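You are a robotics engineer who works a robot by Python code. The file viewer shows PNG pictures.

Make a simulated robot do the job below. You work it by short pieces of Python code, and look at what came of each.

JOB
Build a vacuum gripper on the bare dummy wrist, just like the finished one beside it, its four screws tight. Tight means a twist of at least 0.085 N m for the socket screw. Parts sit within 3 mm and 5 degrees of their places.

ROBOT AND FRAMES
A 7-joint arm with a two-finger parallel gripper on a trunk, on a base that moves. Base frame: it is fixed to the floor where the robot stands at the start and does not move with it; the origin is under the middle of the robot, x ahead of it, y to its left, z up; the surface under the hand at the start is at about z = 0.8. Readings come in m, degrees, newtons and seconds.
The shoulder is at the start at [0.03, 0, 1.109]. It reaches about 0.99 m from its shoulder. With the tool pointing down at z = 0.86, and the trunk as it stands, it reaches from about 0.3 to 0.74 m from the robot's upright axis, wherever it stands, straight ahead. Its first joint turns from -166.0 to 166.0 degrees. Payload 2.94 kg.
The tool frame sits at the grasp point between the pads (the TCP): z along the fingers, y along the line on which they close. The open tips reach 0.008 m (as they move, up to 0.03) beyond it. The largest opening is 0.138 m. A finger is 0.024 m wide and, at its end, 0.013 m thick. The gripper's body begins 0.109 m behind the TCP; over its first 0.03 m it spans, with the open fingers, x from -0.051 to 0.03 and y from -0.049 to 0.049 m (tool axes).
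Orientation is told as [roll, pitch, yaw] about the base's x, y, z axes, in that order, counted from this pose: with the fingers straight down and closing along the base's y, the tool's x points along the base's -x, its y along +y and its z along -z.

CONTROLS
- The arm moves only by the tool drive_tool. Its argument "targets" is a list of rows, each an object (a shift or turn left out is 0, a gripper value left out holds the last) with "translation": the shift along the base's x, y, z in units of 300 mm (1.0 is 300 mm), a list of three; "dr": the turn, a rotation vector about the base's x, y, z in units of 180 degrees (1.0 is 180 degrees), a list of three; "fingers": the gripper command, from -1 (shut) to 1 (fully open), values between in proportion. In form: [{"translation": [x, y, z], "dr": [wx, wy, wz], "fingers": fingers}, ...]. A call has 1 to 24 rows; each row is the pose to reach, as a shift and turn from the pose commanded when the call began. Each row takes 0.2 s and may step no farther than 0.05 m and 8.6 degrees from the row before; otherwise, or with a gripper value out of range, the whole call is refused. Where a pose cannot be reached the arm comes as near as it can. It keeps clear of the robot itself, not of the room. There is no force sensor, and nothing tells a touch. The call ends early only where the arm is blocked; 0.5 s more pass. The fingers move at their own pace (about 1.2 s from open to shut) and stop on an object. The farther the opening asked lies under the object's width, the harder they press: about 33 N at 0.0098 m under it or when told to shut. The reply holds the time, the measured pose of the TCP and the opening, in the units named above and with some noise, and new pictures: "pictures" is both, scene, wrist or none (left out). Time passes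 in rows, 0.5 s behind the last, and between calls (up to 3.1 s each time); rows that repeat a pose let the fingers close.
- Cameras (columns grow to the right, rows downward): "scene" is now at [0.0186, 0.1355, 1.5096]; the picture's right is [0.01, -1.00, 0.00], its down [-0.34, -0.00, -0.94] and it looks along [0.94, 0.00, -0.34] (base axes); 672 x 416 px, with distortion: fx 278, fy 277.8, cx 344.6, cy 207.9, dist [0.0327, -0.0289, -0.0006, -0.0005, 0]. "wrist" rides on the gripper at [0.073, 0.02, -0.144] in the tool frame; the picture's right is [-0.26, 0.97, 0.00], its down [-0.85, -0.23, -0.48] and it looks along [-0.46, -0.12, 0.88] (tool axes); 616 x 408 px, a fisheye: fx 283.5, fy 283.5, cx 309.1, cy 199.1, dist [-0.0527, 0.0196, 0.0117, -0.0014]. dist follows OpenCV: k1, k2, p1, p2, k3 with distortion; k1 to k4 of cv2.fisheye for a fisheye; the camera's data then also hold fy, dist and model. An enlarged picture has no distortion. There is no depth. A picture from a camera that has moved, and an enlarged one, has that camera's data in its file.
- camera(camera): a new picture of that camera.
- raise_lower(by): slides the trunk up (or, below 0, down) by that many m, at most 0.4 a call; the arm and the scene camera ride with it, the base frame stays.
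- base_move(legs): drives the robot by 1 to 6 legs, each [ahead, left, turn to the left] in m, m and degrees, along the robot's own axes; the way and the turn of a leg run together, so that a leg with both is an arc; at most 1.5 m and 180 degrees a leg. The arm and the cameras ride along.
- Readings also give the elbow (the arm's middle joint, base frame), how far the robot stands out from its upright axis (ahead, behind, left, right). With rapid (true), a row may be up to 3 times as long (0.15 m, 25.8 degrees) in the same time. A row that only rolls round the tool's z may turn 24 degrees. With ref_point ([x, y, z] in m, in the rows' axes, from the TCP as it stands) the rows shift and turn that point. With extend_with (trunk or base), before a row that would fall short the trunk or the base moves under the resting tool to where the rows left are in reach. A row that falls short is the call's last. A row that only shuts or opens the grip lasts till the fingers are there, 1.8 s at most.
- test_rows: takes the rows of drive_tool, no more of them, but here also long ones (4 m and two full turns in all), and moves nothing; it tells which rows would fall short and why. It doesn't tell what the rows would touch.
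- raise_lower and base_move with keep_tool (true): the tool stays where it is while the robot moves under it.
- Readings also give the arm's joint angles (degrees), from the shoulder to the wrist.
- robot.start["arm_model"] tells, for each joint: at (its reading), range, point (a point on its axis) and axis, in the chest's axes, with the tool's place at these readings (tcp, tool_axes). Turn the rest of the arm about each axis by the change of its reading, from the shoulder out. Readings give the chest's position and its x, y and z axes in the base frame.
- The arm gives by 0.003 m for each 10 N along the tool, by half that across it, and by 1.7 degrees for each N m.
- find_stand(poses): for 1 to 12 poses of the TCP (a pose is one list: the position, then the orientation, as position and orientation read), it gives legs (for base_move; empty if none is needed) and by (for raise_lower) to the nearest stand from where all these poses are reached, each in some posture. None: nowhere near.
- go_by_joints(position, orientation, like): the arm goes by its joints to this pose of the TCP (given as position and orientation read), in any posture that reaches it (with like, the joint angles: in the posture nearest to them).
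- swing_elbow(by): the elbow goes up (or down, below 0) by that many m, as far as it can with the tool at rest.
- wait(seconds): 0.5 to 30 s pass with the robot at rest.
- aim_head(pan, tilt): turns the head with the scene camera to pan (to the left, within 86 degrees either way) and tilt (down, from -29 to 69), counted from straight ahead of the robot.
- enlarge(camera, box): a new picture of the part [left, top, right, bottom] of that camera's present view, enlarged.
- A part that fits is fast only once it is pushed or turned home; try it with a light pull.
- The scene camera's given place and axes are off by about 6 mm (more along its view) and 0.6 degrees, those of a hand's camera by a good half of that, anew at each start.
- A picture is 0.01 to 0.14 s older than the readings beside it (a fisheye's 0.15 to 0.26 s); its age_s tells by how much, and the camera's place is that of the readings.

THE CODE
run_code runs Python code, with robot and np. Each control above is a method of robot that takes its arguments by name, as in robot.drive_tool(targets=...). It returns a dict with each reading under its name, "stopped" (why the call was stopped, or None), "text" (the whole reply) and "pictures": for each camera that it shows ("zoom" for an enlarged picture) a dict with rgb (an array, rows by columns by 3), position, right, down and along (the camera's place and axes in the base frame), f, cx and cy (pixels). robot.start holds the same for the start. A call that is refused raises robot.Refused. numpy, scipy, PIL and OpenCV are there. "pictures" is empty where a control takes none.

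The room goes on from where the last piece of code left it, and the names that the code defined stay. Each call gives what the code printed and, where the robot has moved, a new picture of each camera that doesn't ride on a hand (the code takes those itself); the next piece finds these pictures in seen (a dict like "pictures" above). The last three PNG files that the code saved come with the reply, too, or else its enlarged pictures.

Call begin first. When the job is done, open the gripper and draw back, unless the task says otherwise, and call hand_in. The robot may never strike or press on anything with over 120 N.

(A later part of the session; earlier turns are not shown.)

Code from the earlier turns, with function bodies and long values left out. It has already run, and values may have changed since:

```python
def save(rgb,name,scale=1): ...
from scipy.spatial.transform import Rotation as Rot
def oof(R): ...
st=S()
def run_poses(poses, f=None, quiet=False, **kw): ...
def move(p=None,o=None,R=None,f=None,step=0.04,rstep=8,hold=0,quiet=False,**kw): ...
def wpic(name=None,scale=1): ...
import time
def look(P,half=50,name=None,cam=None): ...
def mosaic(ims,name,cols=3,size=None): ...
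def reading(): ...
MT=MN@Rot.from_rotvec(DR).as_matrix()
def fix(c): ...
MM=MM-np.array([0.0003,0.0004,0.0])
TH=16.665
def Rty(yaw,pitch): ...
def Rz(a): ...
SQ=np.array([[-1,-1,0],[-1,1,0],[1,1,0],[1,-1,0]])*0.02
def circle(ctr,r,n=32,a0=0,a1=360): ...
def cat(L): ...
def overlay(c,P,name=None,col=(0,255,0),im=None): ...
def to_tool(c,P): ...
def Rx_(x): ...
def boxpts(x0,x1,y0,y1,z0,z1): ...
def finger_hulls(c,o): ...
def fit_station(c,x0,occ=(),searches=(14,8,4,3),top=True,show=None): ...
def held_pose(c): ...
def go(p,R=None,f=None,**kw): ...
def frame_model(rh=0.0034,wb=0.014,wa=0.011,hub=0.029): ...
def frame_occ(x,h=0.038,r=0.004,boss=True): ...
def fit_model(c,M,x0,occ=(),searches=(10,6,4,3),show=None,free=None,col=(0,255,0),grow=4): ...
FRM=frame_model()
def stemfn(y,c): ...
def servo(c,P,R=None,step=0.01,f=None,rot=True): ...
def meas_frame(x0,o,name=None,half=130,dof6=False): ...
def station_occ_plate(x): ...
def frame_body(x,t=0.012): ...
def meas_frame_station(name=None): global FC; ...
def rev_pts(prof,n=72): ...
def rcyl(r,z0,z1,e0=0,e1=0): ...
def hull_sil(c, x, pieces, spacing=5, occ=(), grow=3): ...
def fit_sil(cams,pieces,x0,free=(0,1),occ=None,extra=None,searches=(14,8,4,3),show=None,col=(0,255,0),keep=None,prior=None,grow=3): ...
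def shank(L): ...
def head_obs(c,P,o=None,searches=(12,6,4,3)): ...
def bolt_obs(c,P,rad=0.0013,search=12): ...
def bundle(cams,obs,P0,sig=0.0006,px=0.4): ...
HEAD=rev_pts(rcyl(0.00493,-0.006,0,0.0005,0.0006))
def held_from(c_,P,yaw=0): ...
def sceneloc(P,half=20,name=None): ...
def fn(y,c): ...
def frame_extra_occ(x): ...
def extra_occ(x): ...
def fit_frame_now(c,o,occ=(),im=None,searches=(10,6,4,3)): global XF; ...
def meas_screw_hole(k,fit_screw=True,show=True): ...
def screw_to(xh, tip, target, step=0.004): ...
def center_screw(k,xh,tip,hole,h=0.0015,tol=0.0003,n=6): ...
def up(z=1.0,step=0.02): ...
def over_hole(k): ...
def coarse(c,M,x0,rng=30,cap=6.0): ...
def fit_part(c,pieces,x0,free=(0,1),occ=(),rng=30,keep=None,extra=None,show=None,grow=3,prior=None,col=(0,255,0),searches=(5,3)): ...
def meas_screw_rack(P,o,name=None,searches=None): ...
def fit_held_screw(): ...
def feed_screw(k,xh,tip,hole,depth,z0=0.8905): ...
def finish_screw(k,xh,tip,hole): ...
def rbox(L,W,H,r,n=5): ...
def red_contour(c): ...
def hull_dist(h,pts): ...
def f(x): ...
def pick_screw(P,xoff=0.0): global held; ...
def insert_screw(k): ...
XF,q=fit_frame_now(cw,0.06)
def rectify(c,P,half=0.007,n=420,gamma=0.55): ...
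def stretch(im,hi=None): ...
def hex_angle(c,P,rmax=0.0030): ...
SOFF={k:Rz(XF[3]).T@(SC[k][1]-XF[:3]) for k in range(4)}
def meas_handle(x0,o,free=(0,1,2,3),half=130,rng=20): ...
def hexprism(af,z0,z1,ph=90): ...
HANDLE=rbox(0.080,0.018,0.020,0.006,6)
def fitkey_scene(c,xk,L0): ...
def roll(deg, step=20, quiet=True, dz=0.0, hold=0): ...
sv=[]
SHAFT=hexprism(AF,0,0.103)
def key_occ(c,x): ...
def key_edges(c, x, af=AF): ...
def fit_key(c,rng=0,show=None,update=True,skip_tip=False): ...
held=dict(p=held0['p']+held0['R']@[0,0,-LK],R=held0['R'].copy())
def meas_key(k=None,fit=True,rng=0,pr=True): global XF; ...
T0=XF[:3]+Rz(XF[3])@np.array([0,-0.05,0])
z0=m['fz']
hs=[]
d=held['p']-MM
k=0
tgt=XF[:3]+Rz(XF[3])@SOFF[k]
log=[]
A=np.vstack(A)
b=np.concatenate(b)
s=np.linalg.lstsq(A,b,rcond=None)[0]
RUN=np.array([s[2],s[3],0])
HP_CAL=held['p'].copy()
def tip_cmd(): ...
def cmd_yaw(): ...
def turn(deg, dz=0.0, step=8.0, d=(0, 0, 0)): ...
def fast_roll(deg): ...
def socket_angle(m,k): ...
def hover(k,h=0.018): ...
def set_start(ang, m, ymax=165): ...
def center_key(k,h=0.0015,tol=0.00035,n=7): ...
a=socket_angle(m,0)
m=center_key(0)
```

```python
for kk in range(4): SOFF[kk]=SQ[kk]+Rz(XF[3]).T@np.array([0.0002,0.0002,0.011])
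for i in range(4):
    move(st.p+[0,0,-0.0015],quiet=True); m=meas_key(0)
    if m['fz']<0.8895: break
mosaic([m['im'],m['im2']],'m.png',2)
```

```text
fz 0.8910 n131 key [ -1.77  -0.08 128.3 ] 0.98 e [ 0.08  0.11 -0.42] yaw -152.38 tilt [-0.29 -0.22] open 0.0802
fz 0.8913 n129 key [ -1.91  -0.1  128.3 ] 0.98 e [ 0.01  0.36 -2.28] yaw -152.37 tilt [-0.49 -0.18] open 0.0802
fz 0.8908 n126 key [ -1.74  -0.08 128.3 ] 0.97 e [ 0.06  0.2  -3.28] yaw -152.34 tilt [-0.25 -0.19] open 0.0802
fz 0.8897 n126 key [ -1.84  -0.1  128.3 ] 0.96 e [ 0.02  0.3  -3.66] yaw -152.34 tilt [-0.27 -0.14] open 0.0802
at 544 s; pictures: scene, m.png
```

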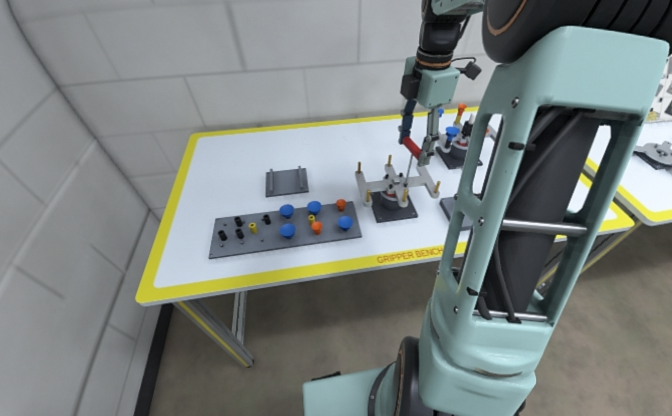

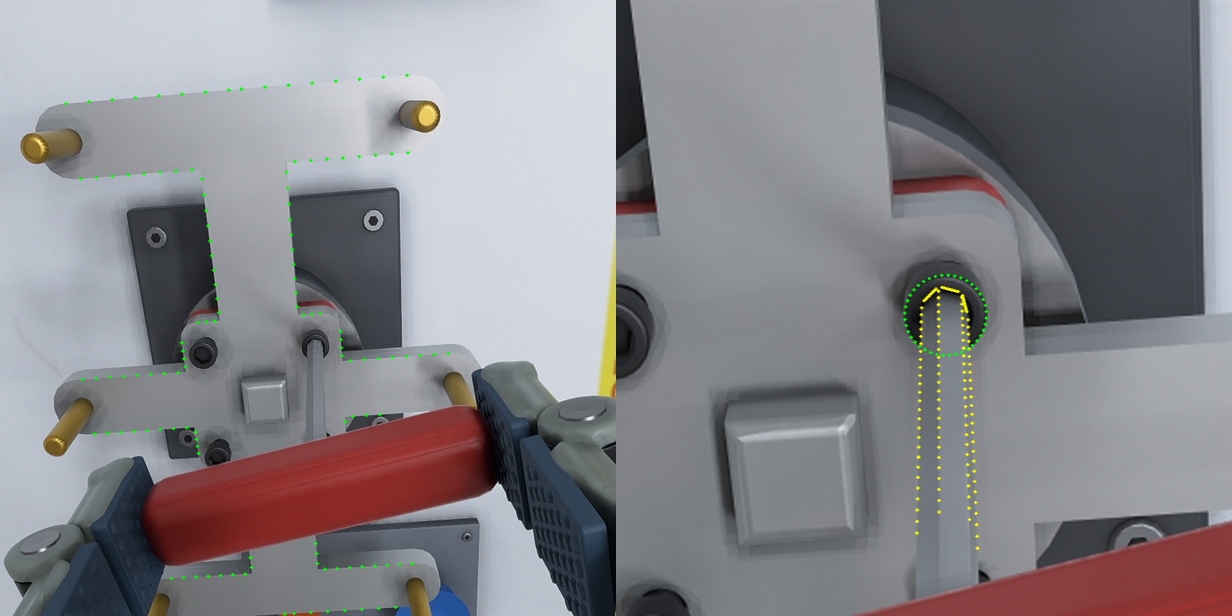

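```python
held['p']=HP_CAL+[0.0001,0,0]
def lag_of(m): return (oof(m['c']['Rtrue'])[2]-cmd_yaw()+180)%360-180
print('lag',lag_of(m)); tot={0:0,1:0,2:0,3:0}
for d in [6,6,12]+[24]*10:
    turn(-d,dz=-d/360*0.001); tot[0]+=d
    m=meas_key(0,fit=False); print('   yaw %.1f lag %.2f'%(st.yaw,lag_of(m)),st.last['joint angles'])
    if lag_of(m)>0.7: break
mosaic([m['im'],m['im2']],'m.png',2)
```

```text
lag -0.40897155840599453
fz 0.8898 n130 key [ -1.65  -0.08 128.3 ] None e [ 0.11  0.16 -3.81] yaw -157.96 tilt [-0.31 -0.11] open 0.0802
   yaw 112.2 lag -0.03 [22.3, 19.4, 8.4, 89.2, -3.1, 71.6, -108.7]
fz 0.8898 n125 key [ -1.65  -0.08 128.3 ] None e [ 0.06  0.16 -3.82] yaw -164.24 tilt [-0.31  0.02] open 0.0802
   yaw 106.2 lag -0.31 [21.6, 19.4, 7.4, 89.3, -2.7, 71.5, -102.8]
fz 0.8898 n120 key [ -1.65  -0.08 128.3 ] None e [ 0.06  0.17 -3.8 ] yaw -176.09 tilt [-0.25  0.05] open 0.0802
   yaw 94.2 lag -0.16 [20.2, 19.2, 5.6, 89.4, -2.1, 71.4, -91.5]
fz 0.8897 n101 key [ -1.65  -0.08 128.3 ] None e [ 0.05  0.14 -3.8 ] yaw 159.84 tilt [-0.32  0.14] open 0.0802
   yaw 70.2 lag -0.23 [17.3, 19.0, 1.9, 89.7, -0.8, 71.2, -68.4]
fz 0.8898 n92 key [ -1.65  -0.08 128.3 ] None e [ 0.12  0.18 -3.98] yaw 135.93 tilt [-0.46  0.  ] open 0.0802
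   yaw 46.2 lag -0.14 [14.6, 18.9, -1.7, 89.7, 0.5, 71.3, -45.6]
fz 0.8898 n89 key [ -1.65  -0.08 128.3 ] None e [ 0.12  0.17 -4.07] yaw 111.67 tilt [-0.52  0.07] open 0.0802
   yaw 22.2 lag -0.40 [11.7, 19.0, -5.3, 89.8, 1.8, 71.3, -22.3]
fz 0.8898 n93 key [ -1.65  -0.08 128.3 ] None e [ 0.16  0.12 -4.1 ] yaw 87.75 tilt [-0.63 -0.17] open 0.0802
   yaw -1.8 lag -0.32 [8.9, 19.0, -9.0, 90.0, 3.2, 71.1, 0.5]
fz 0.8899 n97 key [ -1.65  -0.08 128.3 ] None e [ 0.08  0.06 -4.22] yaw 63.62 tilt [-0.44 -0.37] open 0.0802
   yaw -25.8 lag -0.45 [6.0, 19.1, -12.7, 90.0, 4.6, 71.1, 23.5]
fz 0.8899 n105 key [ -1.65  -0.08 128.3 ] None e [ 0.06  0.11 -4.29] yaw 39.68 tilt [-0.67  0.05] open 0.0802
   yaw -49.8 lag -0.39 [2.8, 19.6, -16.4, 89.7, 5.6, 71.5, 46.9]
fz 0.8899 n107 key [ -1.65  -0.08 128.3 ] None e [ 0.03  0.04 -4.41] yaw 15.73 tilt [-0.31 -0.29] open 0.0802
   yaw -73.8 lag -0.34 [0.0, 19.8, -20.3, 89.9, 7.3, 71.3, 69.5]
fz 0.8899 n114 key [ -1.65  -0.08 128.3 ] None e [ 0.03  0.06 -4.43] yaw -8.18 tilt [-0.48 -0.21] open 0.0802
   yaw -97.8 lag -0.25 [-3.1, 20.2, -24.2, 89.9, 8.6, 71.5, 92.4]
fz 0.8898 n130 key [ -1.65  -0.08 128.3 ] None e [-0.    0.05 -4.45] yaw -32.30 tilt [-0.46 -0.56] open 0.0802
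   yaw -121.8 lag -0.37 [-6.5, 20.7, -28.4, 90.0, 9.9, 71.4, 115.5]
fz 0.8899 n130 key [ -1.65  -0.08 128.3 ] None e [ 0.    0.04 -4.57] yaw -56.35 tilt [-0.31 -0.36] open 0.0802
   yaw -145.8 lag -0.42 [-9.4, 21.6, -32.6, 89.7, 11.8, 71.9, 138.0]
at 562 s; pictures: scene, m.png
```

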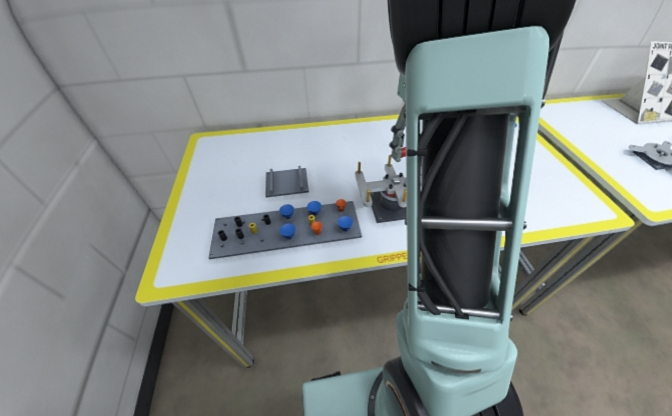

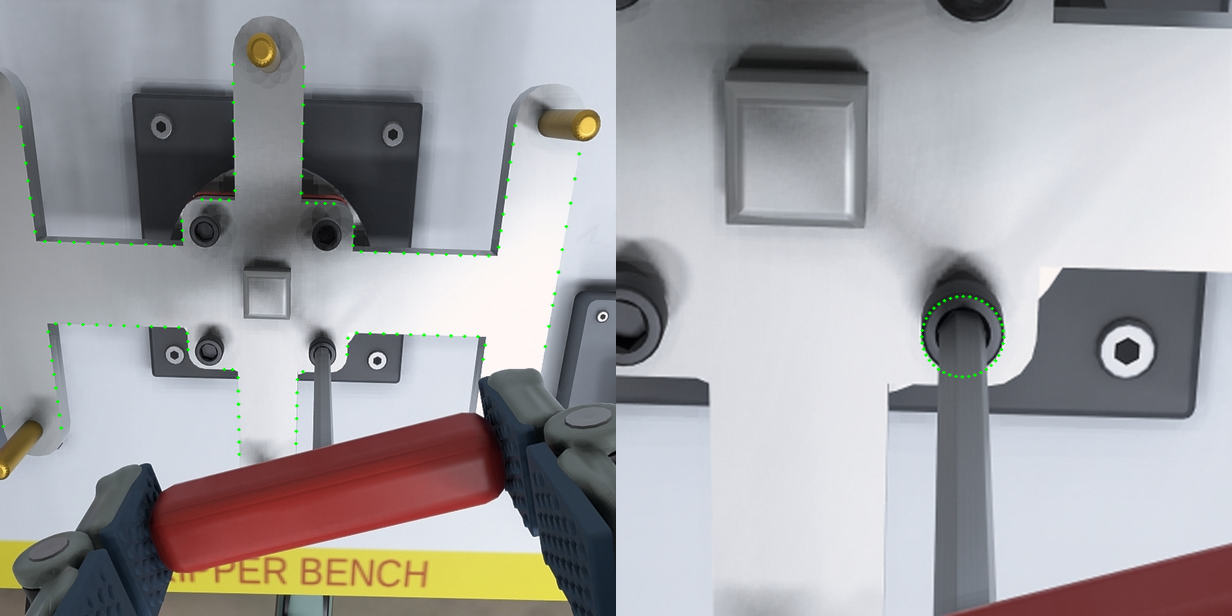

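```python
DEPTH=0.00375
FZ=0.8909
def end_stroke(k,m):
    SOFF[k][2]+=m['e'][2]+DEPTH
    SANG[k]=(m['xk'][3]+30+2.5)%60
    move(st.p+[0,0,0.006],step=0.002,quiet=True); move(st.p+[0,0,0.016],step=0.008,quiet=True)
    print('screw',k,'head height %.2f'%(SOFF[k][2]*1000),'turned',tot[k])
def engage(k,ymax=165,verbose=False):
    global FZ
    m=meas_key(k,pr=verbose)
    if np.linalg.norm(m['e'][:2])>0.003:
        move(st.p+[0,0,max(0,0.018-m['e'][2]+0.011-SOFF[k][2])],step=0.008,quiet=True)
        move(st.p-[m['e'][0],m['e'][1],0],step=0.012,quiet=True); m=meas_key(k,pr=verbose)
    set_start(SANG[k],m,ymax)
    m=meas_key(k,pr=verbose); move(st.p-m['e']+[0,0,0.019],step=0.008,quiet=True)
    m=meas_key(k,pr=verbose); a=socket_angle(m,k); fzs=[m['fz']]
    dd=(a[0]-SANG[k]+30)%60-30
    print('  socket angle seen %.1f (%.2f) expected %.1f'%(a[0],a[1],SANG[k]),'head off',np.round(a[2][:2]*1000,2))
    ang=SANG[k]+(dd*0.5 if abs(dd)<7 else (dd if a[1]>0.45 else 0))
    d=(ang-(m['xk'][3]+30)+30)%60-30
    if abs(d)>0.7: turn(d)
    for attempt in range(4):
        m=meas_key(k,pr=verbose); move(st.p-m['e']+[0,0,0.0018],step=0.005,quiet=True)
        for i in range(6):
            m=meas_key(k,pr=verbose); e=m['e']; fzs.append(m['fz'])
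            if np.linalg.norm(e[:2])<0.0004 or i==5: break
            move(st.p-[e[0]*0.6,e[1]*0.6,0],quiet=True)
        FZ=np.mean(fzs)
        for i in range(8):
            e=m['e']; move(st.p+[-e[0]*0.3,-e[1]*0.3,-0.0014],quiet=True); m=meas_key(k,fit=False,pr=verbose)
            if m['fz']<FZ-0.0011 and (m['e'][2]<-DEPTH+0.0005 or m['fz']<FZ-0.0018): break
        print('  entry',attempt,'e',np.round(m['e']*1000,2),'load mm %.1f'%((FZ-m['fz'])*1000))
        if m['e'][2]<-DEPTH+0.0007: return m
        # a small wiggle about the tip under the light load
        for d in (4,-8,4):
            turn(d); m=meas_key(k,fit=False,pr=verbose)
            if m['e'][2]<-0.0015: break
        if m['e'][2]<-0.0015:
            for i in range(5):
                if m['e'][2]<-DEPTH+0.0005 and m['fz']<FZ-0.0008: break
                move(st.p+[0,0,-0.001],quiet=True); m=meas_key(k,fit=False,pr=verbose)
            print('  after wiggle',np.round(m['e']*1000,2))
            if m['e'][2]<-DEPTH+0.0007: return m
        move(st.p+[0,0,0.006],step=0.002,quiet=True)
    mosaic([m['im'],m['im2']],'bad.png',2); raise RuntimeError('key did not enter')
def run_down(k,m,hstop=0.0066,ymin=-160):
    lags=[]
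    while cmd_yaw()>ymin+3:
        h=SOFF[k][2]+m['e'][2]+DEPTH
        if h<hstop: break
        d=min(24,cmd_yaw()-ymin); load=FZ-m['fz']
        turn(-d,dz=-d/360*0.001+0.4*(load-0.0012)); tot[k]+=d
        m=meas_key(k,fit=False,pr=False); lags.append(round(lag_of(m),1))
        if lags[-1]>0.5 or np.linalg.norm(m['e'][:2])>0.0012: print('unexpected',lags,m['e']); mosaic([m['im'],m['im2']],'bad.png',2); raise RuntimeError('early resistance')
    print('  lags',[float(l) for l in lags],'e',np.round(m['e']*1000,2))
    return m
SANG={0:0,1:32.2,2:2.3,3:31.6}
end_stroke(0,m)
t=tip_cmd(); T=st.p+st.R@t; Rn=Rot.from_euler('xy',[0.22,0.05],degrees=True).as_matrix()@st.R; move(T-Rn@t,R=Rn,quiet=True)
for s_ in range(2):
    m=engage(0,verbose=(s_==0)); m=run_down(0,m); end_stroke(0,m)
mosaic([m['im'],m['im2']],'m.png',2)
```

```text
screw 0 head height 10.18 turned 264
fz 0.8917 n140 key [ -1.8   -0.07 128.3 ] 0.98 e [ 0.43  1.02 16.38] yaw -56.19 tilt [-0.24  0.23] open 0.0802
fz 0.8911 n123 key [ -1.78  -0.07 128.3 ] 0.96 e [-0.34  0.12 17.01] yaw -113.61 tilt [-0.34  0.14] open 0.0802
fz 0.8909 n122 key [ -1.81  -0.08 128.3 ] 0.97 e [-0.18  0.25 19.19] yaw -113.69 tilt [-0.37  0.02] open 0.0802
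  socket angle seen 41.0 (0.65) expected 36.1 head off [-0.04 -0.  ]
fz 0.8913 n126 key [ -1.8   -0.07 128.3 ] 0.98 e [-0.25  0.12 18.83] yaw -111.55 tilt [-0.44  0.09] open 0.0802
fz 0.8910 n118 key [ -1.82  -0.08 128.3 ] 0.98 e [-0.16 -0.89  2.1 ] yaw -111.70 tilt [-0.42  0.12] open 0.0802
fz 0.8908 n119 key [ -1.78  -0.06 128.3 ] 0.95 e [ 0.43 -0.39  2.29] yaw -111.68 tilt [-0.43 -0.03] open 0.0802
fz 0.8911 n119 key [ -1.81  -0.08 128.3 ] 0.97 e [0.32 0.63 2.  ] yaw -111.72 tilt [-0.41  0.09] open 0.0802
fz 0.8911 n119 key [ -1.81  -0.08 128.3 ] 0.98 e [0.33 0.6  1.99] yaw -111.72 tilt [-0.41  0.09] open 0.0802
fz 0.8912 n118 key [ -1.81  -0.08 128.3 ] 0.98 e [-0.63 -0.56  1.85] yaw -111.68 tilt [-0.45  0.16] open 0.0802
fz 0.8913 n119 key [ -1.82  -0.07 128.3 ] 0.98 e [0.41 0.62 1.78] yaw -111.60 tilt [-0.38  0.03] open 0.0802
fz 0.8912 n118 key [ -1.82  -0.07 128.3 ] None e [0.32 0.54 0.51] yaw -111.54 tilt [-0.38  0.14] open 0.0802
fz 0.8913 n117 key [ -1.82  -0.07 128.3 ] None e [-0.09 -0.49 -1.06] yaw -111.56 tilt [-0.51  0.07] open 0.0802
fz 0.8915 n117 key [ -1.82  -0.07 128.3 ] None e [-0.14  0.04 -2.66] yaw -111.65 tilt [-0.39  0.19] open 0.0802
fz 0.8912 n117 key [ -1.82  -0.07 128.3 ] None e [-0.16  0.05 -3.71] yaw -111.63 tilt [-0.4   0.12] open 0.0802
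fz 0.8898 n116 key [ -1.82  -0.07 128.3 ] None e [-0.14  0.05 -3.75] yaw -111.63 tilt [-0.36  0.11] open 0.0802
  entry 0 e [-0.14  0.05 -3.75] load mm 1.2
  lags [-0.2, -0.1, -0.0, -0.1, -0.4, -0.6, -0.4, -0.2, -0.3, -0.5, -0.2, -0.2, -0.4, -0.1] e [-0.08  0.07 -4.53]
screw 0 head height 9.40 turned 582.7708288376199
  socket angle seen 27.1 (0.66) expected 22.3 head off [-0.03 -0.01]
  entry 0 e [-0.27  0.14 -3.84] load mm 1.5
  lags [-0.1, -0.3, -0.3, -0.3, -0.4, -0.5, -0.4, -0.4, -0.3, -0.2, -0.4, -0.4, -0.3] e [-0.1   0.02 -4.71]
screw 0 head height 8.44 turned 887.6252907580788
at 643 s; pictures: scene, m.png
```

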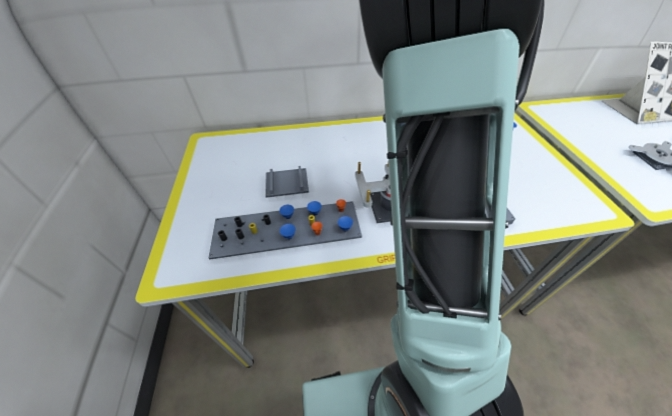

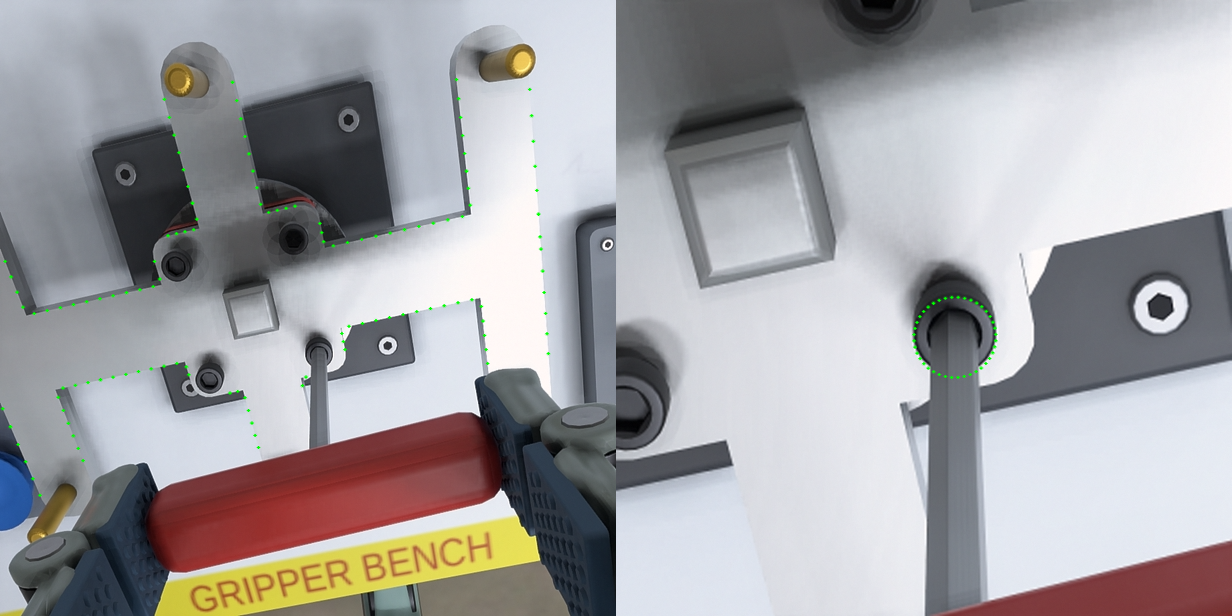

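```python
def end_stroke(k,m):
    SOFF[k][2]+=m['e'][2]+DEPTH
    SANG[k]=(m['xk'][3]+30+6.5)%60
    move(st.p+[0,0,0.006],step=0.002,quiet=True); move(st.p+[0,0,0.016],step=0.008,quiet=True)
    print('screw',k,'head height %.2f'%(SOFF[k][2]*1000),'turned %.0f'%tot[k],'key',held['p']*1000)
SANG[0]+=4
t0=time.time()
def run_screw(k,maxn=7):
    for s_ in range(maxn):
        if SOFF[k][2]<0.0067: break
        m=engage(k); m=run_down(k,m); end_stroke(k,m)
    return m
m=run_screw(0); print(time.time()-t0)
m=run_screw(2,2); print(time.time()-t0)
mosaic([m['im'],m['im2']],'m.png',2)
```

```text
socket angle seen 27.4 (0.63) expected 26.2 head off [-0.04  0.02]
  entry 0 e [-0.1   0.01 -3.73] load mm 1.2
  lags [-0.3, 0.0, -0.2, -0.0, -0.3, 0.1, -0.4, -0.2, -0.4, -0.3, -0.3, -0.1, -0.2] e [-0.04  0.06 -4.51]
screw 0 head height 7.68 turned 1195 key [ -1.9384  -0.0696 128.3   ]
  socket angle seen 27.4 (0.62) expected 26.2 head off [ 0.01 -0.04]
  entry 0 e [ 0.05  0.2  -3.75] load mm 1.5
  lags [-0.1, -0.4, -0.3, -0.2, -0.2, -0.1, -0.4, -0.1, -0.1, 0.0, -0.2, -0.2, -0.2] e [-0.08  0.06 -4.49]
screw 0 head height 6.94 turned 1501 key [ -2.0547  -0.0745 128.3   ]
  socket angle seen 26.6 (0.62) expected 26.2 head off [ 0.05 -0.04]
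  entry 0 e [-0.05 -0.04 -3.76] load mm 1.1
  lags [-0.4, -0.4, -0.2, -0.3, -0.3] e [ 0.08  0.13 -4.14]
screw 0 head height 6.54 turned 1621 key [ -2.1332  -0.0495 128.3   ]
613.4434201717377
  socket angle seen 59.6 (0.54) expected 2.3 head off [-0.1   0.04]
  entry 0 e [-0.13  0.08 -3.75] load mm 2.2
  lags [-0.2, -0.1, -0.0, 0.0, 0.0, -0.2, -0.1, -0.1, 0.1, 0.1, -0.0, 0.0] e [-0.23  0.1  -4.52]
screw 2 head height 10.23 turned 281 key [ -2.2525  -0.0549 128.3   ]
  socket angle seen 24.7 (0.57) expected 26.4 head off [-0.12  0.02]
  entry 0 e [-0.11  0.19 -3.73] load mm 1.4
  lags [-0.4, -0.3, -0.5, 0.0, -0.4, -0.3, -0.3, -0.4, -0.3, -0.4, -0.2, -0.3, -0.1] e [-0.12  0.13 -4.55]
screw 2 head height 9.43 turned 588 key [ -2.2744  -0.0737 128.3   ]
1023.0579555034637
at 813 s; pictures: scene, m.png
```

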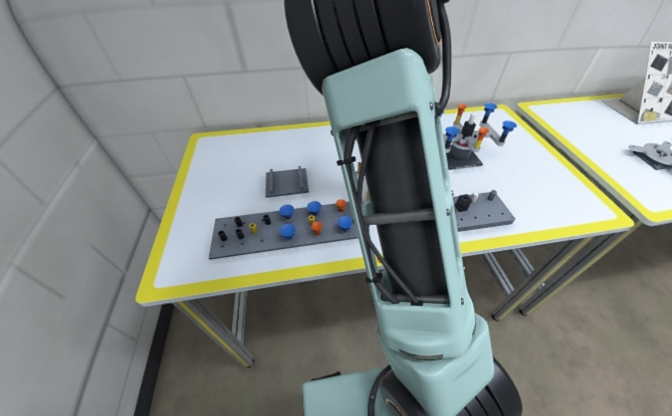

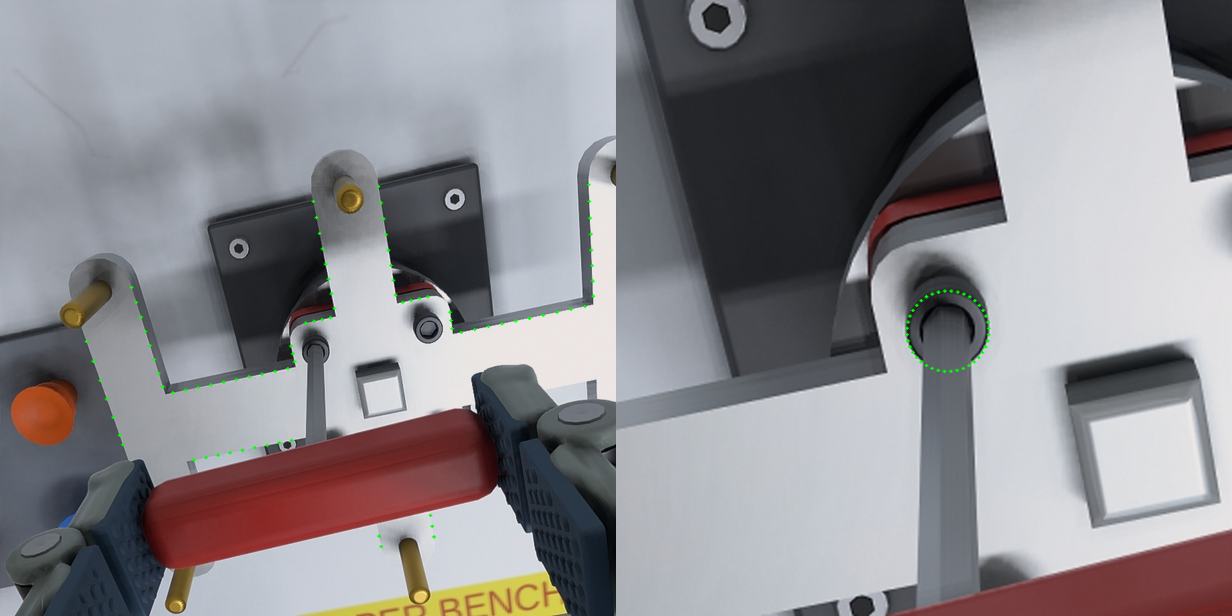

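```python
t0=time.time(); reading(); t1=time.time(); w=wpic(); t2=time.time(); c=look(st.p,30,cam=w); t3=time.time(); move(st.p+[0,0,0.001],quiet=True); t4=time.time(); print(t1-t0,t2-t1,t3-t2,t4-t3)
WREF=w
def wcam():
    # nominal wrist camera at the commanded pose, for choosing boxes without taking a picture
    d={k:WREF[k] for k in ('f','fy','cx','cy','dist','model')}; d['position']=st.p+st.off+st.R@MM; d['right'],d['down'],d['along']=(st.R@MT).T; return d
def grab(P,half,name=None):
    reading(); return look(np.array(P,float),half,name,cam=wcam())
def meas_key(k=None,fit=True,rng=0,pr=True):
    global XF
    reading(); P=st.p+st.off+st.R@held['p']; w=wcam()
    c=fix(look(P,95,cam=w)); xk=held_pose(c); im=c['rgb'].copy()
    x,q=fit_frame_now(c,0.08,key_occ(c,xk)+[xk[:3]+SHAFT@Rx_(xk).T],im,searches=(8,5,3))
    if q['inl']<0.7: save(im,'bad.png'); raise RuntimeError('poor frame fit %s'%q)
    c2=c; im2=im; q2=None
    if fit:
        c2=fix(look(P+[0,0,0.004],25,cam=w)); im2=c2['rgb'].copy(); xk,q2=fit_key(c2,rng,im2)
    tgt=x[:3] if k is None else x[:3]+Rz(x[3])@SOFF[k]
    e=xk[:3]-tgt
    if pr: print('fz %.4f n%d'%(x[2],q['n']),'key',np.round(held['p']*1000,2),q2 and q2['inl'],'e',np.round(e*1000,2),'yaw %.2f'%xk[3],'tilt',np.round(xk[4:],2),'open',st.last['opening'])
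    return dict(xk=xk,e=e,tgt=tgt,im=im,im2=im2,c=c,c2=c2,fz=x[2])
def run_down(k,m,hstop=0.0066,ymin=-160):
    lags=[]
    while cmd_yaw()>ymin+3:
        h=SOFF[k][2]+m['e'][2]+DEPTH
        if h<hstop: break
        d=min(56 if h>0.0069 else 24,cmd_yaw()-ymin); load=FZ-m['fz']
        turn(-d,dz=-d/360*0.001+0.5*(load-0.0012)); tot[k]+=d
        m=meas_key(k,fit=False,pr=False); lags.append(round(lag_of(m),1))
        if lags[-1]>0.5 or np.linalg.norm(m['e'][:2])>0.0012: print('unexpected',lags,m['e']); mosaic([m['im'],m['im2']],'bad.png',2); raise RuntimeError('early resistance')
    print('  lags',[float(l) for l in lags],'e',np.round(m['e']*1000,2))
    return m
t0=time.time(); m=run_screw(2); print(time.time()-t0)
save(m['im'],'z1.png')
```

```text
0.6177592277526855 1.7650856971740723 1.6274118423461914 0.5995595455169678
  socket angle seen 26.4 (0.62) expected 26.3 head off [-0.11 -0.01]
  entry 0 e [-0.21  0.   -3.79] load mm 1.5
  lags [-0.4, -0.4, -0.5, -0.2, -0.3, -0.3] e [-0.2  -0.   -4.63]
screw 2 head height 8.55 turned 894 key [ -2.4489  -0.0512 128.3   ]
  socket angle seen 28.5 (0.59) expected 26.1 head off [-0.13 -0.02]
  entry 0 e [-0.2   0.02 -3.71] load mm 1.4
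  lags [-0.3, -0.5, -0.2, -0.5, -0.3, -0.4] e [-0.19  0.   -4.46]
screw 2 head height 7.84 turned 1202 key [ -2.5083  -0.0516 128.3   ]
  socket angle seen 27.6 (0.59) expected 26.0 head off [-0.1  -0.03]
  entry 0 e [-0.14  0.13 -3.8 ] load mm 1.6
  lags [-0.3, -0.3, -0.6, -0.0, -0.3, -0.3] e [-0.23  0.02 -4.62]
screw 2 head height 6.97 turned 1508 key [ -2.539   -0.0452 128.3   ]
  socket angle seen 27.2 (0.61) expected 26.1 head off [-0.08 -0.03]
  entry 0 e [-0.15 -0.03 -3.71] load mm 1.4
  lags [-0.5, -0.5, -0.1, -0.4, -0.4] e [ 0.07  0.17 -4.13]
screw 2 head height 6.59 turned 1660 key [ -2.5503  -0.0405 128.3   ]
464.9843997955322
at 936 s; pictures: scene, z1.png
```

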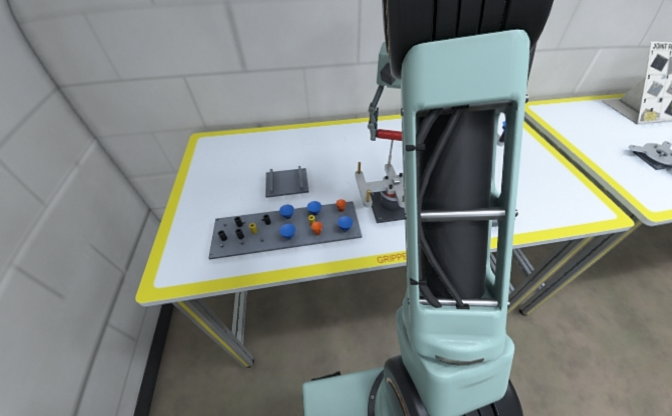

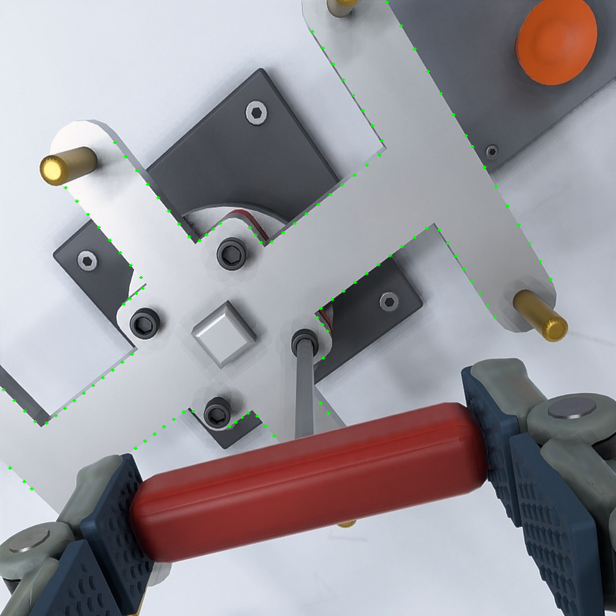

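```python
t0=time.time(); m=run_screw(1); print(time.time()-t0)
save(m['im'],'z1.png')
```

```text
socket angle seen 31.5 (0.66) expected 32.2 head off [-0.06 -0.08]
  entry 0 e [-0.05  0.12 -3.66] load mm 1.8
  lags [-0.3, -0.3, -0.5, -0.3, -0.3, -0.5] e [-0.16 -0.02 -4.44]
screw 1 head height 10.31 turned 312 key [ -2.6467  -0.0237 128.3   ]
  socket angle seen 26.8 (0.64) expected 25.9 head off [-0.06 -0.09]
  entry 0 e [-0.26 -0.04 -3.91] load mm 2.5
  lags [0.0, -0.2, -0.3, -0.1, -0.3, -0.4] e [-0.03  0.04 -4.51]
screw 1 head height 9.55 turned 619 key [ -2.6595  -0.0219 128.3   ]
  socket angle seen 27.4 (0.59) expected 26.0 head off [-0.05 -0.1 ]
  entry 0 e [ 0.02  0.11 -3.82] load mm 2.3
  lags [-0.2, -0.5, -0.5, -0.2, -0.6, -0.5] e [-0.09  0.   -4.66]
screw 1 head height 8.65 turned 925 key [ -2.7659  -0.0104 128.3   ]
  socket angle seen 28.4 (0.59) expected 25.9 head off [-0.05 -0.12]
  entry 0 e [-0.02  0.12 -3.76] load mm 1.7
  lags [-0.3, -0.2, -0.3, 0.0, -0.5, 0.1] e [-0.09 -0.01 -4.53]
screw 1 head height 7.87 turned 1232 key [ -2.8316  -0.0077 128.3   ]
  socket angle seen 28.6 (0.59) expected 26.5 head off [ 0.01 -0.15]
  entry 0 e [-0.01  0.03 -3.76] load mm 1.2
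  lags [-0.2, -0.5, -0.4, -0.5, -0.3, 0.1] e [-0.12 -0.05 -4.57]
screw 1 head height 7.05 turned 1540 key [ -2.8932  -0.0009 128.3   ]
  socket angle seen 27.8 (0.62) expected 26.5 head off [ 0.   -0.12]
  entry 0 e [-0.09  0.22 -3.73] load mm 1.6
  lags [-0.3, -0.2, -0.4, -0.4, -0.2] e [ 0.13  0.07 -4.43]
screw 1 head height 6.36 turned 1724 key [ -2.9098  -0.0047 128.3   ]
651.1147468090057
at 1112 s; pictures: scene, z1.png
```

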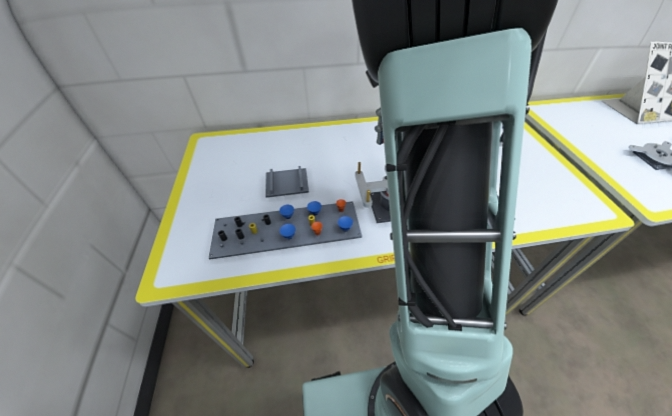

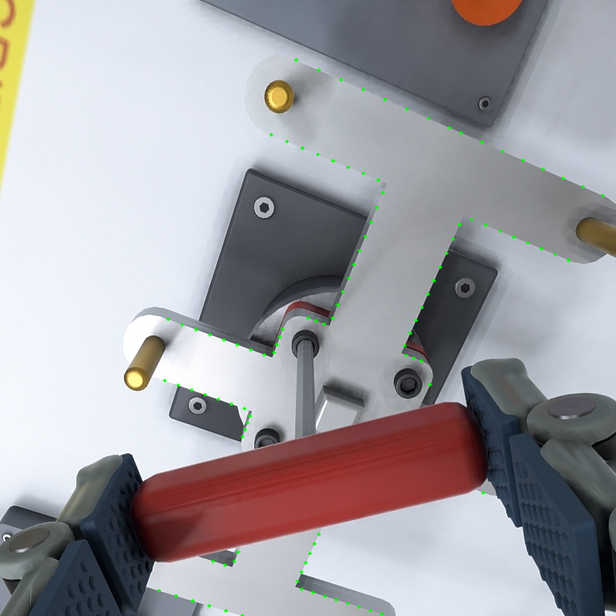

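```python
assert SOFF[1][2]<0.0068
t0=time.time(); m=run_screw(3); print(time.time()-t0)
save(m['im'],'z1.png')
```

```text
socket angle seen 32.1 (0.60) expected 31.6 head off [-0.05  0.02]
  entry 0 e [-0.29  0.11 -3.78] load mm 2.3
  lags [-0.3, -0.3, -0.1, -0.1, -0.2, -0.1] e [-0.11  0.12 -4.4 ]
screw 3 head height 10.35 turned 312 key [ -2.9746  -0.014  128.3   ]
  socket angle seen 24.4 (0.56) expected 26.4 head off [-0.03  0.  ]
  entry 0 e [-0.28  0.1  -3.85] load mm 1.7
  lags [-0.1, -0.3, -0.3, -0.3, -0.1, -0.3] e [-0.05  0.14 -4.56]
screw 3 head height 9.54 turned 618 key [ -3.0017  -0.0023 128.3   ]
  socket angle seen 26.0 (0.64) expected 26.1 head off [-0.02 -0.01]
  entry 0 e [-0.1   0.32 -3.83] load mm 1.2
  lags [-0.1, -0.1, 0.1, -0.1, -0.1, -0.1] e [-0.05  0.08 -4.52]
screw 3 head height 8.77 turned 924 key [ -3.1065   0.0169 128.3   ]
  socket angle seen 27.2 (0.61) expected 26.3 head off [-0.01  0.  ]
  entry 0 e [-0.06  0.28 -3.95] load mm 1.2
  lags [0.0, -0.3, -0.2, -0.1, -0.4, -0.4] e [-0.04  0.09 -4.56]
screw 3 head height 7.96 turned 1231 key [ -3.1978   0.0189 128.3   ]
  socket angle seen 28.0 (0.61) expected 26.0 head off [ 0.03 -0.01]
  entry 0 e [ 0.04  0.15 -3.9 ] load mm 1.7
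  lags [-0.1, -0.1, -0.4, -0.4, -0.2, -0.3] e [-0.06  0.1  -4.5 ]
screw 3 head height 7.20 turned 1538 key [ -3.2642   0.0351 128.3   ]
  socket angle seen 28.0 (0.62) expected 26.1 head off [ 0.06 -0.03]
  entry 0 e [ 0.11  0.09 -3.92] load mm 1.5
  lags [0.0, -0.2, -0.0, -0.4, -0.1] e [ 0.01  0.26 -4.41]
screw 3 head height 6.54 turned 1754 key [ -3.3131   0.0341 128.3   ]
650.8707013130188
at 1291 s; pictures: scene, z1.png
```

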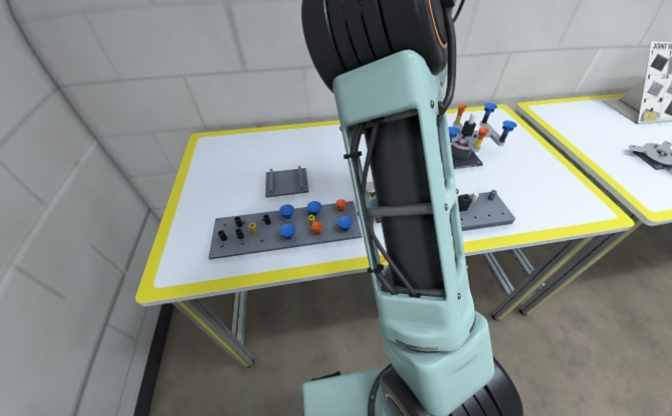

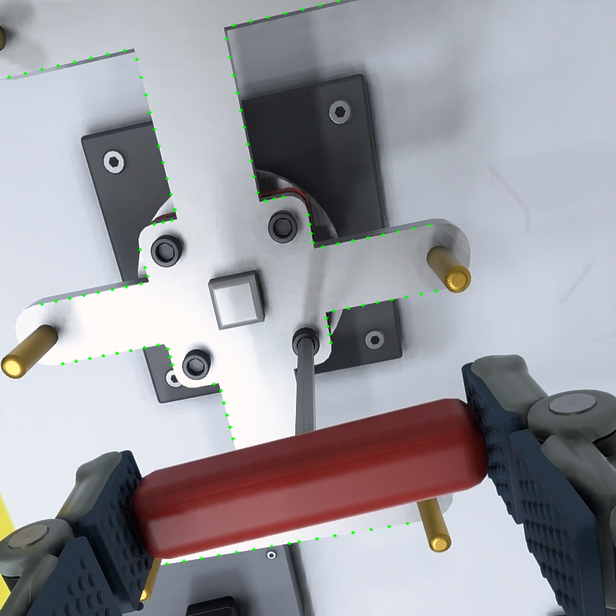

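```python
def lag_r(r): return (r['orientation'][2]-cmd_yaw()+180)%360-180
def tighten(k,m,stop=0.55,step=1.5,ymin=-160):
    log=[]; n=0
    while cmd_yaw()>ymin:
        r=turn(-step,dz=-step/360*0.001); tot[k]+=step; l=lag_r(r); log.append((round(tot[k],1),round(l,2),r['opening'])); n+=1
        if l>stop or r['opening']>0.0812: break
        if n%30==0:
            m=meas_key(k,fit=False,pr=False); print('   height %.2f'%((SOFF[k][2]+m['e'][2]+DEPTH)*1000),'load %.1f'%((FZ-m['fz'])*1000))
    m=meas_key(k,fit=False); print('height %.2f'%((SOFF[k][2]+m['e'][2]+DEPTH)*1000),'lag',lag_of(m))
    print('mean lag',np.mean([l[1] for l in log[:-6]]) if len(log)>8 else None,'last',[tuple(float(x) for x in l) for l in log[-14:]])
    return m,log
m=engage(0); m,log=tighten(0,m)
c=fix(look(st.p+[0,0,-0.03],120,cam=wcam())); save(c['rgb'],'z1.png')
```

```text
socket angle seen 31.4 (0.59) expected 32.6 head off [0.02 0.  ]
  entry 0 e [-0.08 -0.01 -3.5 ] load mm 1.7
   height 6.75 load 1.8
   height 6.79 load 1.9
   height 6.62 load 1.9
   height 6.51 load 1.9
   height 6.47 load 2.0
   height 6.36 load 2.0
fz 0.8880 n121 key [ -3.47   0.05 128.3 ] None e [-0.28  0.48 -3.87] yaw -64.37 tilt [-1.11 -0.33] open 0.0802
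height 6.42 lag 0.5147525964477495
mean lag -0.013065326633165819 last [(1909.4, 0.5, 0.0802), (1910.9, 0.2, 0.0802), (1912.4, 0.2, 0.0802), (1913.9, 0.4, 0.0802), (1915.4, 0.3, 0.0802), (1916.9, 0.2, 0.0802), (1918.4, 0.3, 0.0802), (1919.9, 0.2, 0.0802), (1921.4, 0.3, 0.0802), (1922.9, 0.2, 0.0802), (1924.4, 0.2, 0.0802), (1925.9, 0.2, 0.0802), (1927.4, 0.3, 0.0802), (1928.9, 0.7, 0.0802)]
at 1406 s; pictures: scene, z1.png
```

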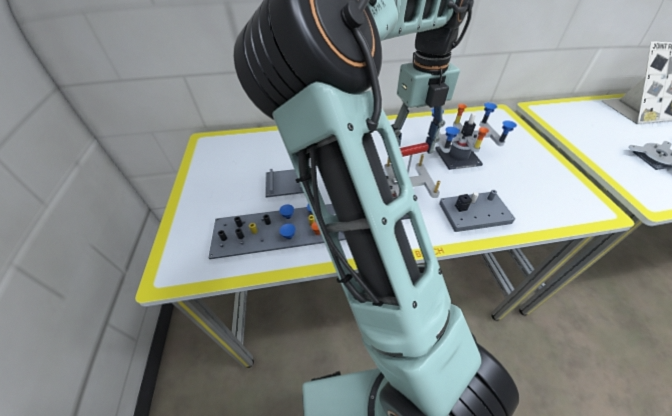

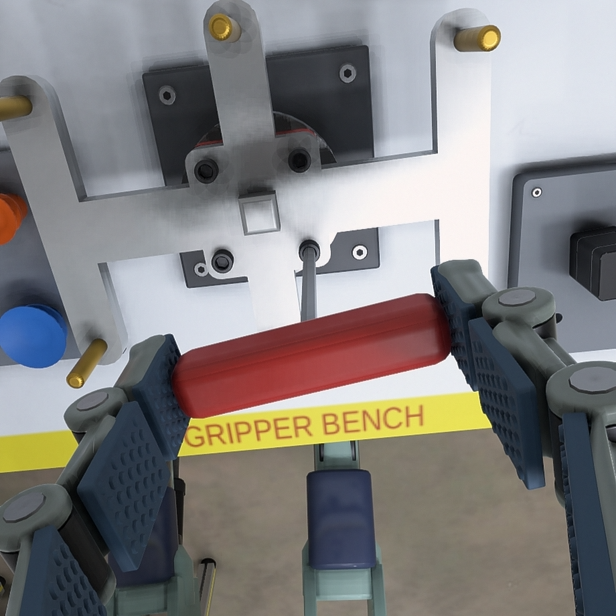

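```python
L=np.array(log); print(np.round(np.array([L[i:i+10,1].mean() for i in range(0,len(L),10)]),2)); print(L[::10,0])
def handle_in_tool(c,z=0.0153):
    x0=np.array([*(c['tcp_est']+c['Rtrue']@[-0.0014,0,z]),oof(c['Rtrue'])[2]+90]); im=c['rgb'].copy()
    x,q=fit_part(c,[HANDLE],x0,free=(0,1,3),occ=finger_hulls(c,0.0795),show=im,rng=8,grow=1)
    return to_tool(c,x[:3])*1000,x[3]-x0[3],q
print(handle_in_tool(c))
print(handle_in_tool(fix(dict(sv[0][1]))) if False else '')
c2=fix(look(m['tgt'],22,cam=wcam())); save(c2['rgb'],'z1.png')
```

```text
[-0.03 -0.12 -0.13 -0.12 -0.14 -0.16 -0.03 -0.07 -0.11 -0.15 -0.18 -0.14 -0.03  0.03  0.06  0.13  0.17  0.25  0.26  0.28  0.32]
[1622.9 1637.9 1652.9 1667.9 1682.9 1697.9 1712.9 1727.9 1742.9 1757.9 1772.9 1787.9 1802.9 1817.9 1832.9 1847.9 1862.9 1877.9 1892.9 1907.9 1922.9]
(array([-1.0737, -0.5204, 15.2993]), np.float64(-0.3333617280577812), {'med': 0.5, 'inl': 0.98, 'n': 105})
at 1406 s; pictures: z1.png
```

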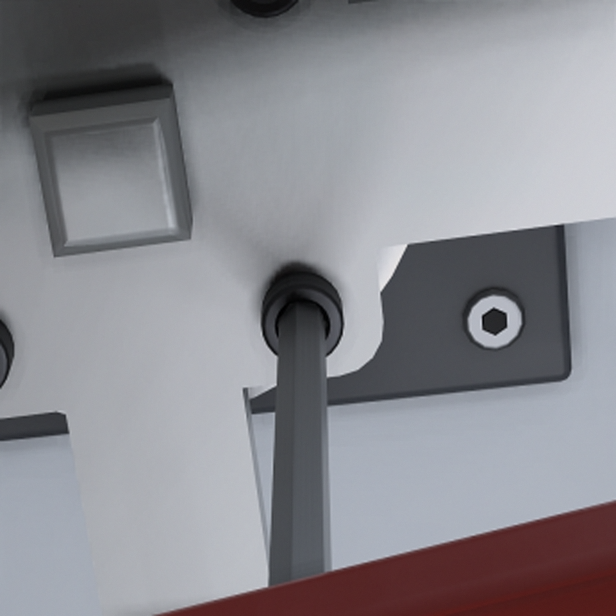

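```python
def release(k,m):
    ang=(m['xk'][3]+30+6.5)%60
    turn(5); m=meas_key(k,fit=False,pr=False); print('unloaded lag %.2f'%lag_of(m)); end_stroke(k,m); SANG[k]=ang
def tighten(k,m,rise=0.42,step=2.0,ymin=-162):
    log=[]; base=-0.13; done=False
    while cmd_yaw()>ymin:
        r=turn(-step,dz=-step/360*0.001); tot[k]+=step; l=lag_r(r); log.append((round(tot[k],1),round(l,2),r['opening']))
        L=np.array(log)[:,1]
        if l>1.1 or r['opening']>0.0812: print('sharp rise'); done=True; break
        if len(L)>=10 and L[-10:].mean()-base>rise: done=True; break
    m=meas_key(k,fit=False); L=np.array(log)
    print('done',done,'height %.2f'%((SOFF[k][2]+m['e'][2]+DEPTH)*1000),'from',L[0,0],'to',L[-1,0],'lag means',np.round([L[i:i+8,1].mean() for i in range(0,len(L),8)],2))
    return m,done
release(0,m)
m=engage(2); m,done=tighten(2,m); release(2,m)
save(m['im'],'z1.png')
```

```text
unloaded lag -0.33
screw 0 head height 6.44 turned 1929 key [ -3.4696   0.0543 128.3   ]
  socket angle seen 59.5 (0.56) expected 1.0 head off [ 0.12 -0.45]
  entry 0 e [-0.09 -0.42 -3.21] load mm 2.5
fz 0.8866 n96 key [ -2.4   1.  128.3] None e [-0.23  0.22 -3.55] yaw -35.42 tilt [-0.81 -1.02] open 0.0802
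done True height 6.78 from 1661.9 to 1905.9 lag means [-0.03 -0.03 -0.02 -0.1  -0.06 -0.11 -0.12 -0.08 -0.03 -0.13  0.    0.14  0.12  0.27  0.27  0.36]
unloaded lag -0.33
screw 2 head height 6.86 turned 1906 key [ -2.4047   0.9997 128.3   ]
at 1488 s; pictures: scene, z1.png
```

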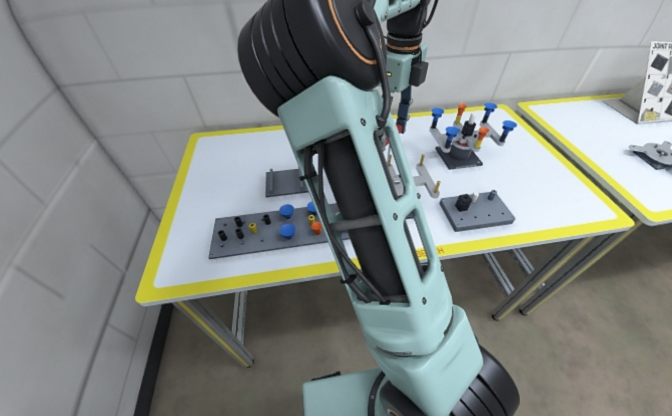

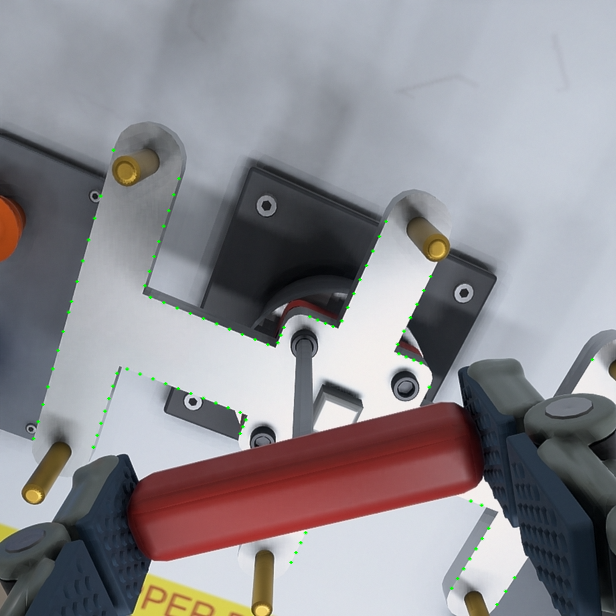

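```python
fast_roll(16-cmd_yaw())
m=meas_key(2,rng=12); m=meas_key(2)
c=fix(look(st.p+[0,0,-0.03],120,cam=wcam())); print('handle',handle_in_tool(c))
cc=m['c']; xk=m['xk']; occ=finger_hulls(cc,0.08)+key_occ(cc,xk)+frame_body(XF)+frame_occ(XF)+[xk[:3]+SHAFT@Rx_(xk).T]
im=cc['rgb'].copy()
x6,q=fit_model(cc,FRM,[*XF,0,0],frame_occ(XF)+frame_extra_occ(XF)+finger_hulls(cc,0.08)+key_occ(cc,xk),searches=(5,3),show=im); print('frame 6dof',x6,q)
xf,q=fit_station(cc,np.array([*(XF[:3]-[0,0,0.022]),TH]),occ+[XF[:3]+boxpts(-.029,.029,-.029,.029,-.022,0)@Rz(XF[3]).T],searches=(6,4,3),show=im); print('station',xf,q,(XF-xf)*1000)
mosaic([im,m['im2']],'m.png',2)
```

```text
fz 0.8891 n131 key [ -2.85   0.96 128.3 ] 0.98 e [-0.52  0.31 15.61] yaw 105.62 tilt [-0.72 -0.46] open 0.0802
fz 0.8891 n129 key [ -2.85   0.96 128.3 ] 0.98 e [-0.52  0.36 15.62] yaw 105.62 tilt [-0.72 -0.46] open 0.0802
handle (array([-0.9442, -0.5288, 15.3035]), np.float64(-0.3638354205595391), {'med': 0.73, 'inl': 0.97, 'n': 105})
frame 6dof [ 0.5479  0.0229  0.8891 16.7771  0.0471 -0.1188] {'med': 0.05, 'inl': 0.94, 'n': 136}
station [ 0.5476  0.023   0.867  16.7045] {'med': 0.17, 'inl': 1.0, 'n': 74} [ 0.3777 -0.1139 22.1172 68.7446]
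at 1491 s; pictures: scene, m.png
```

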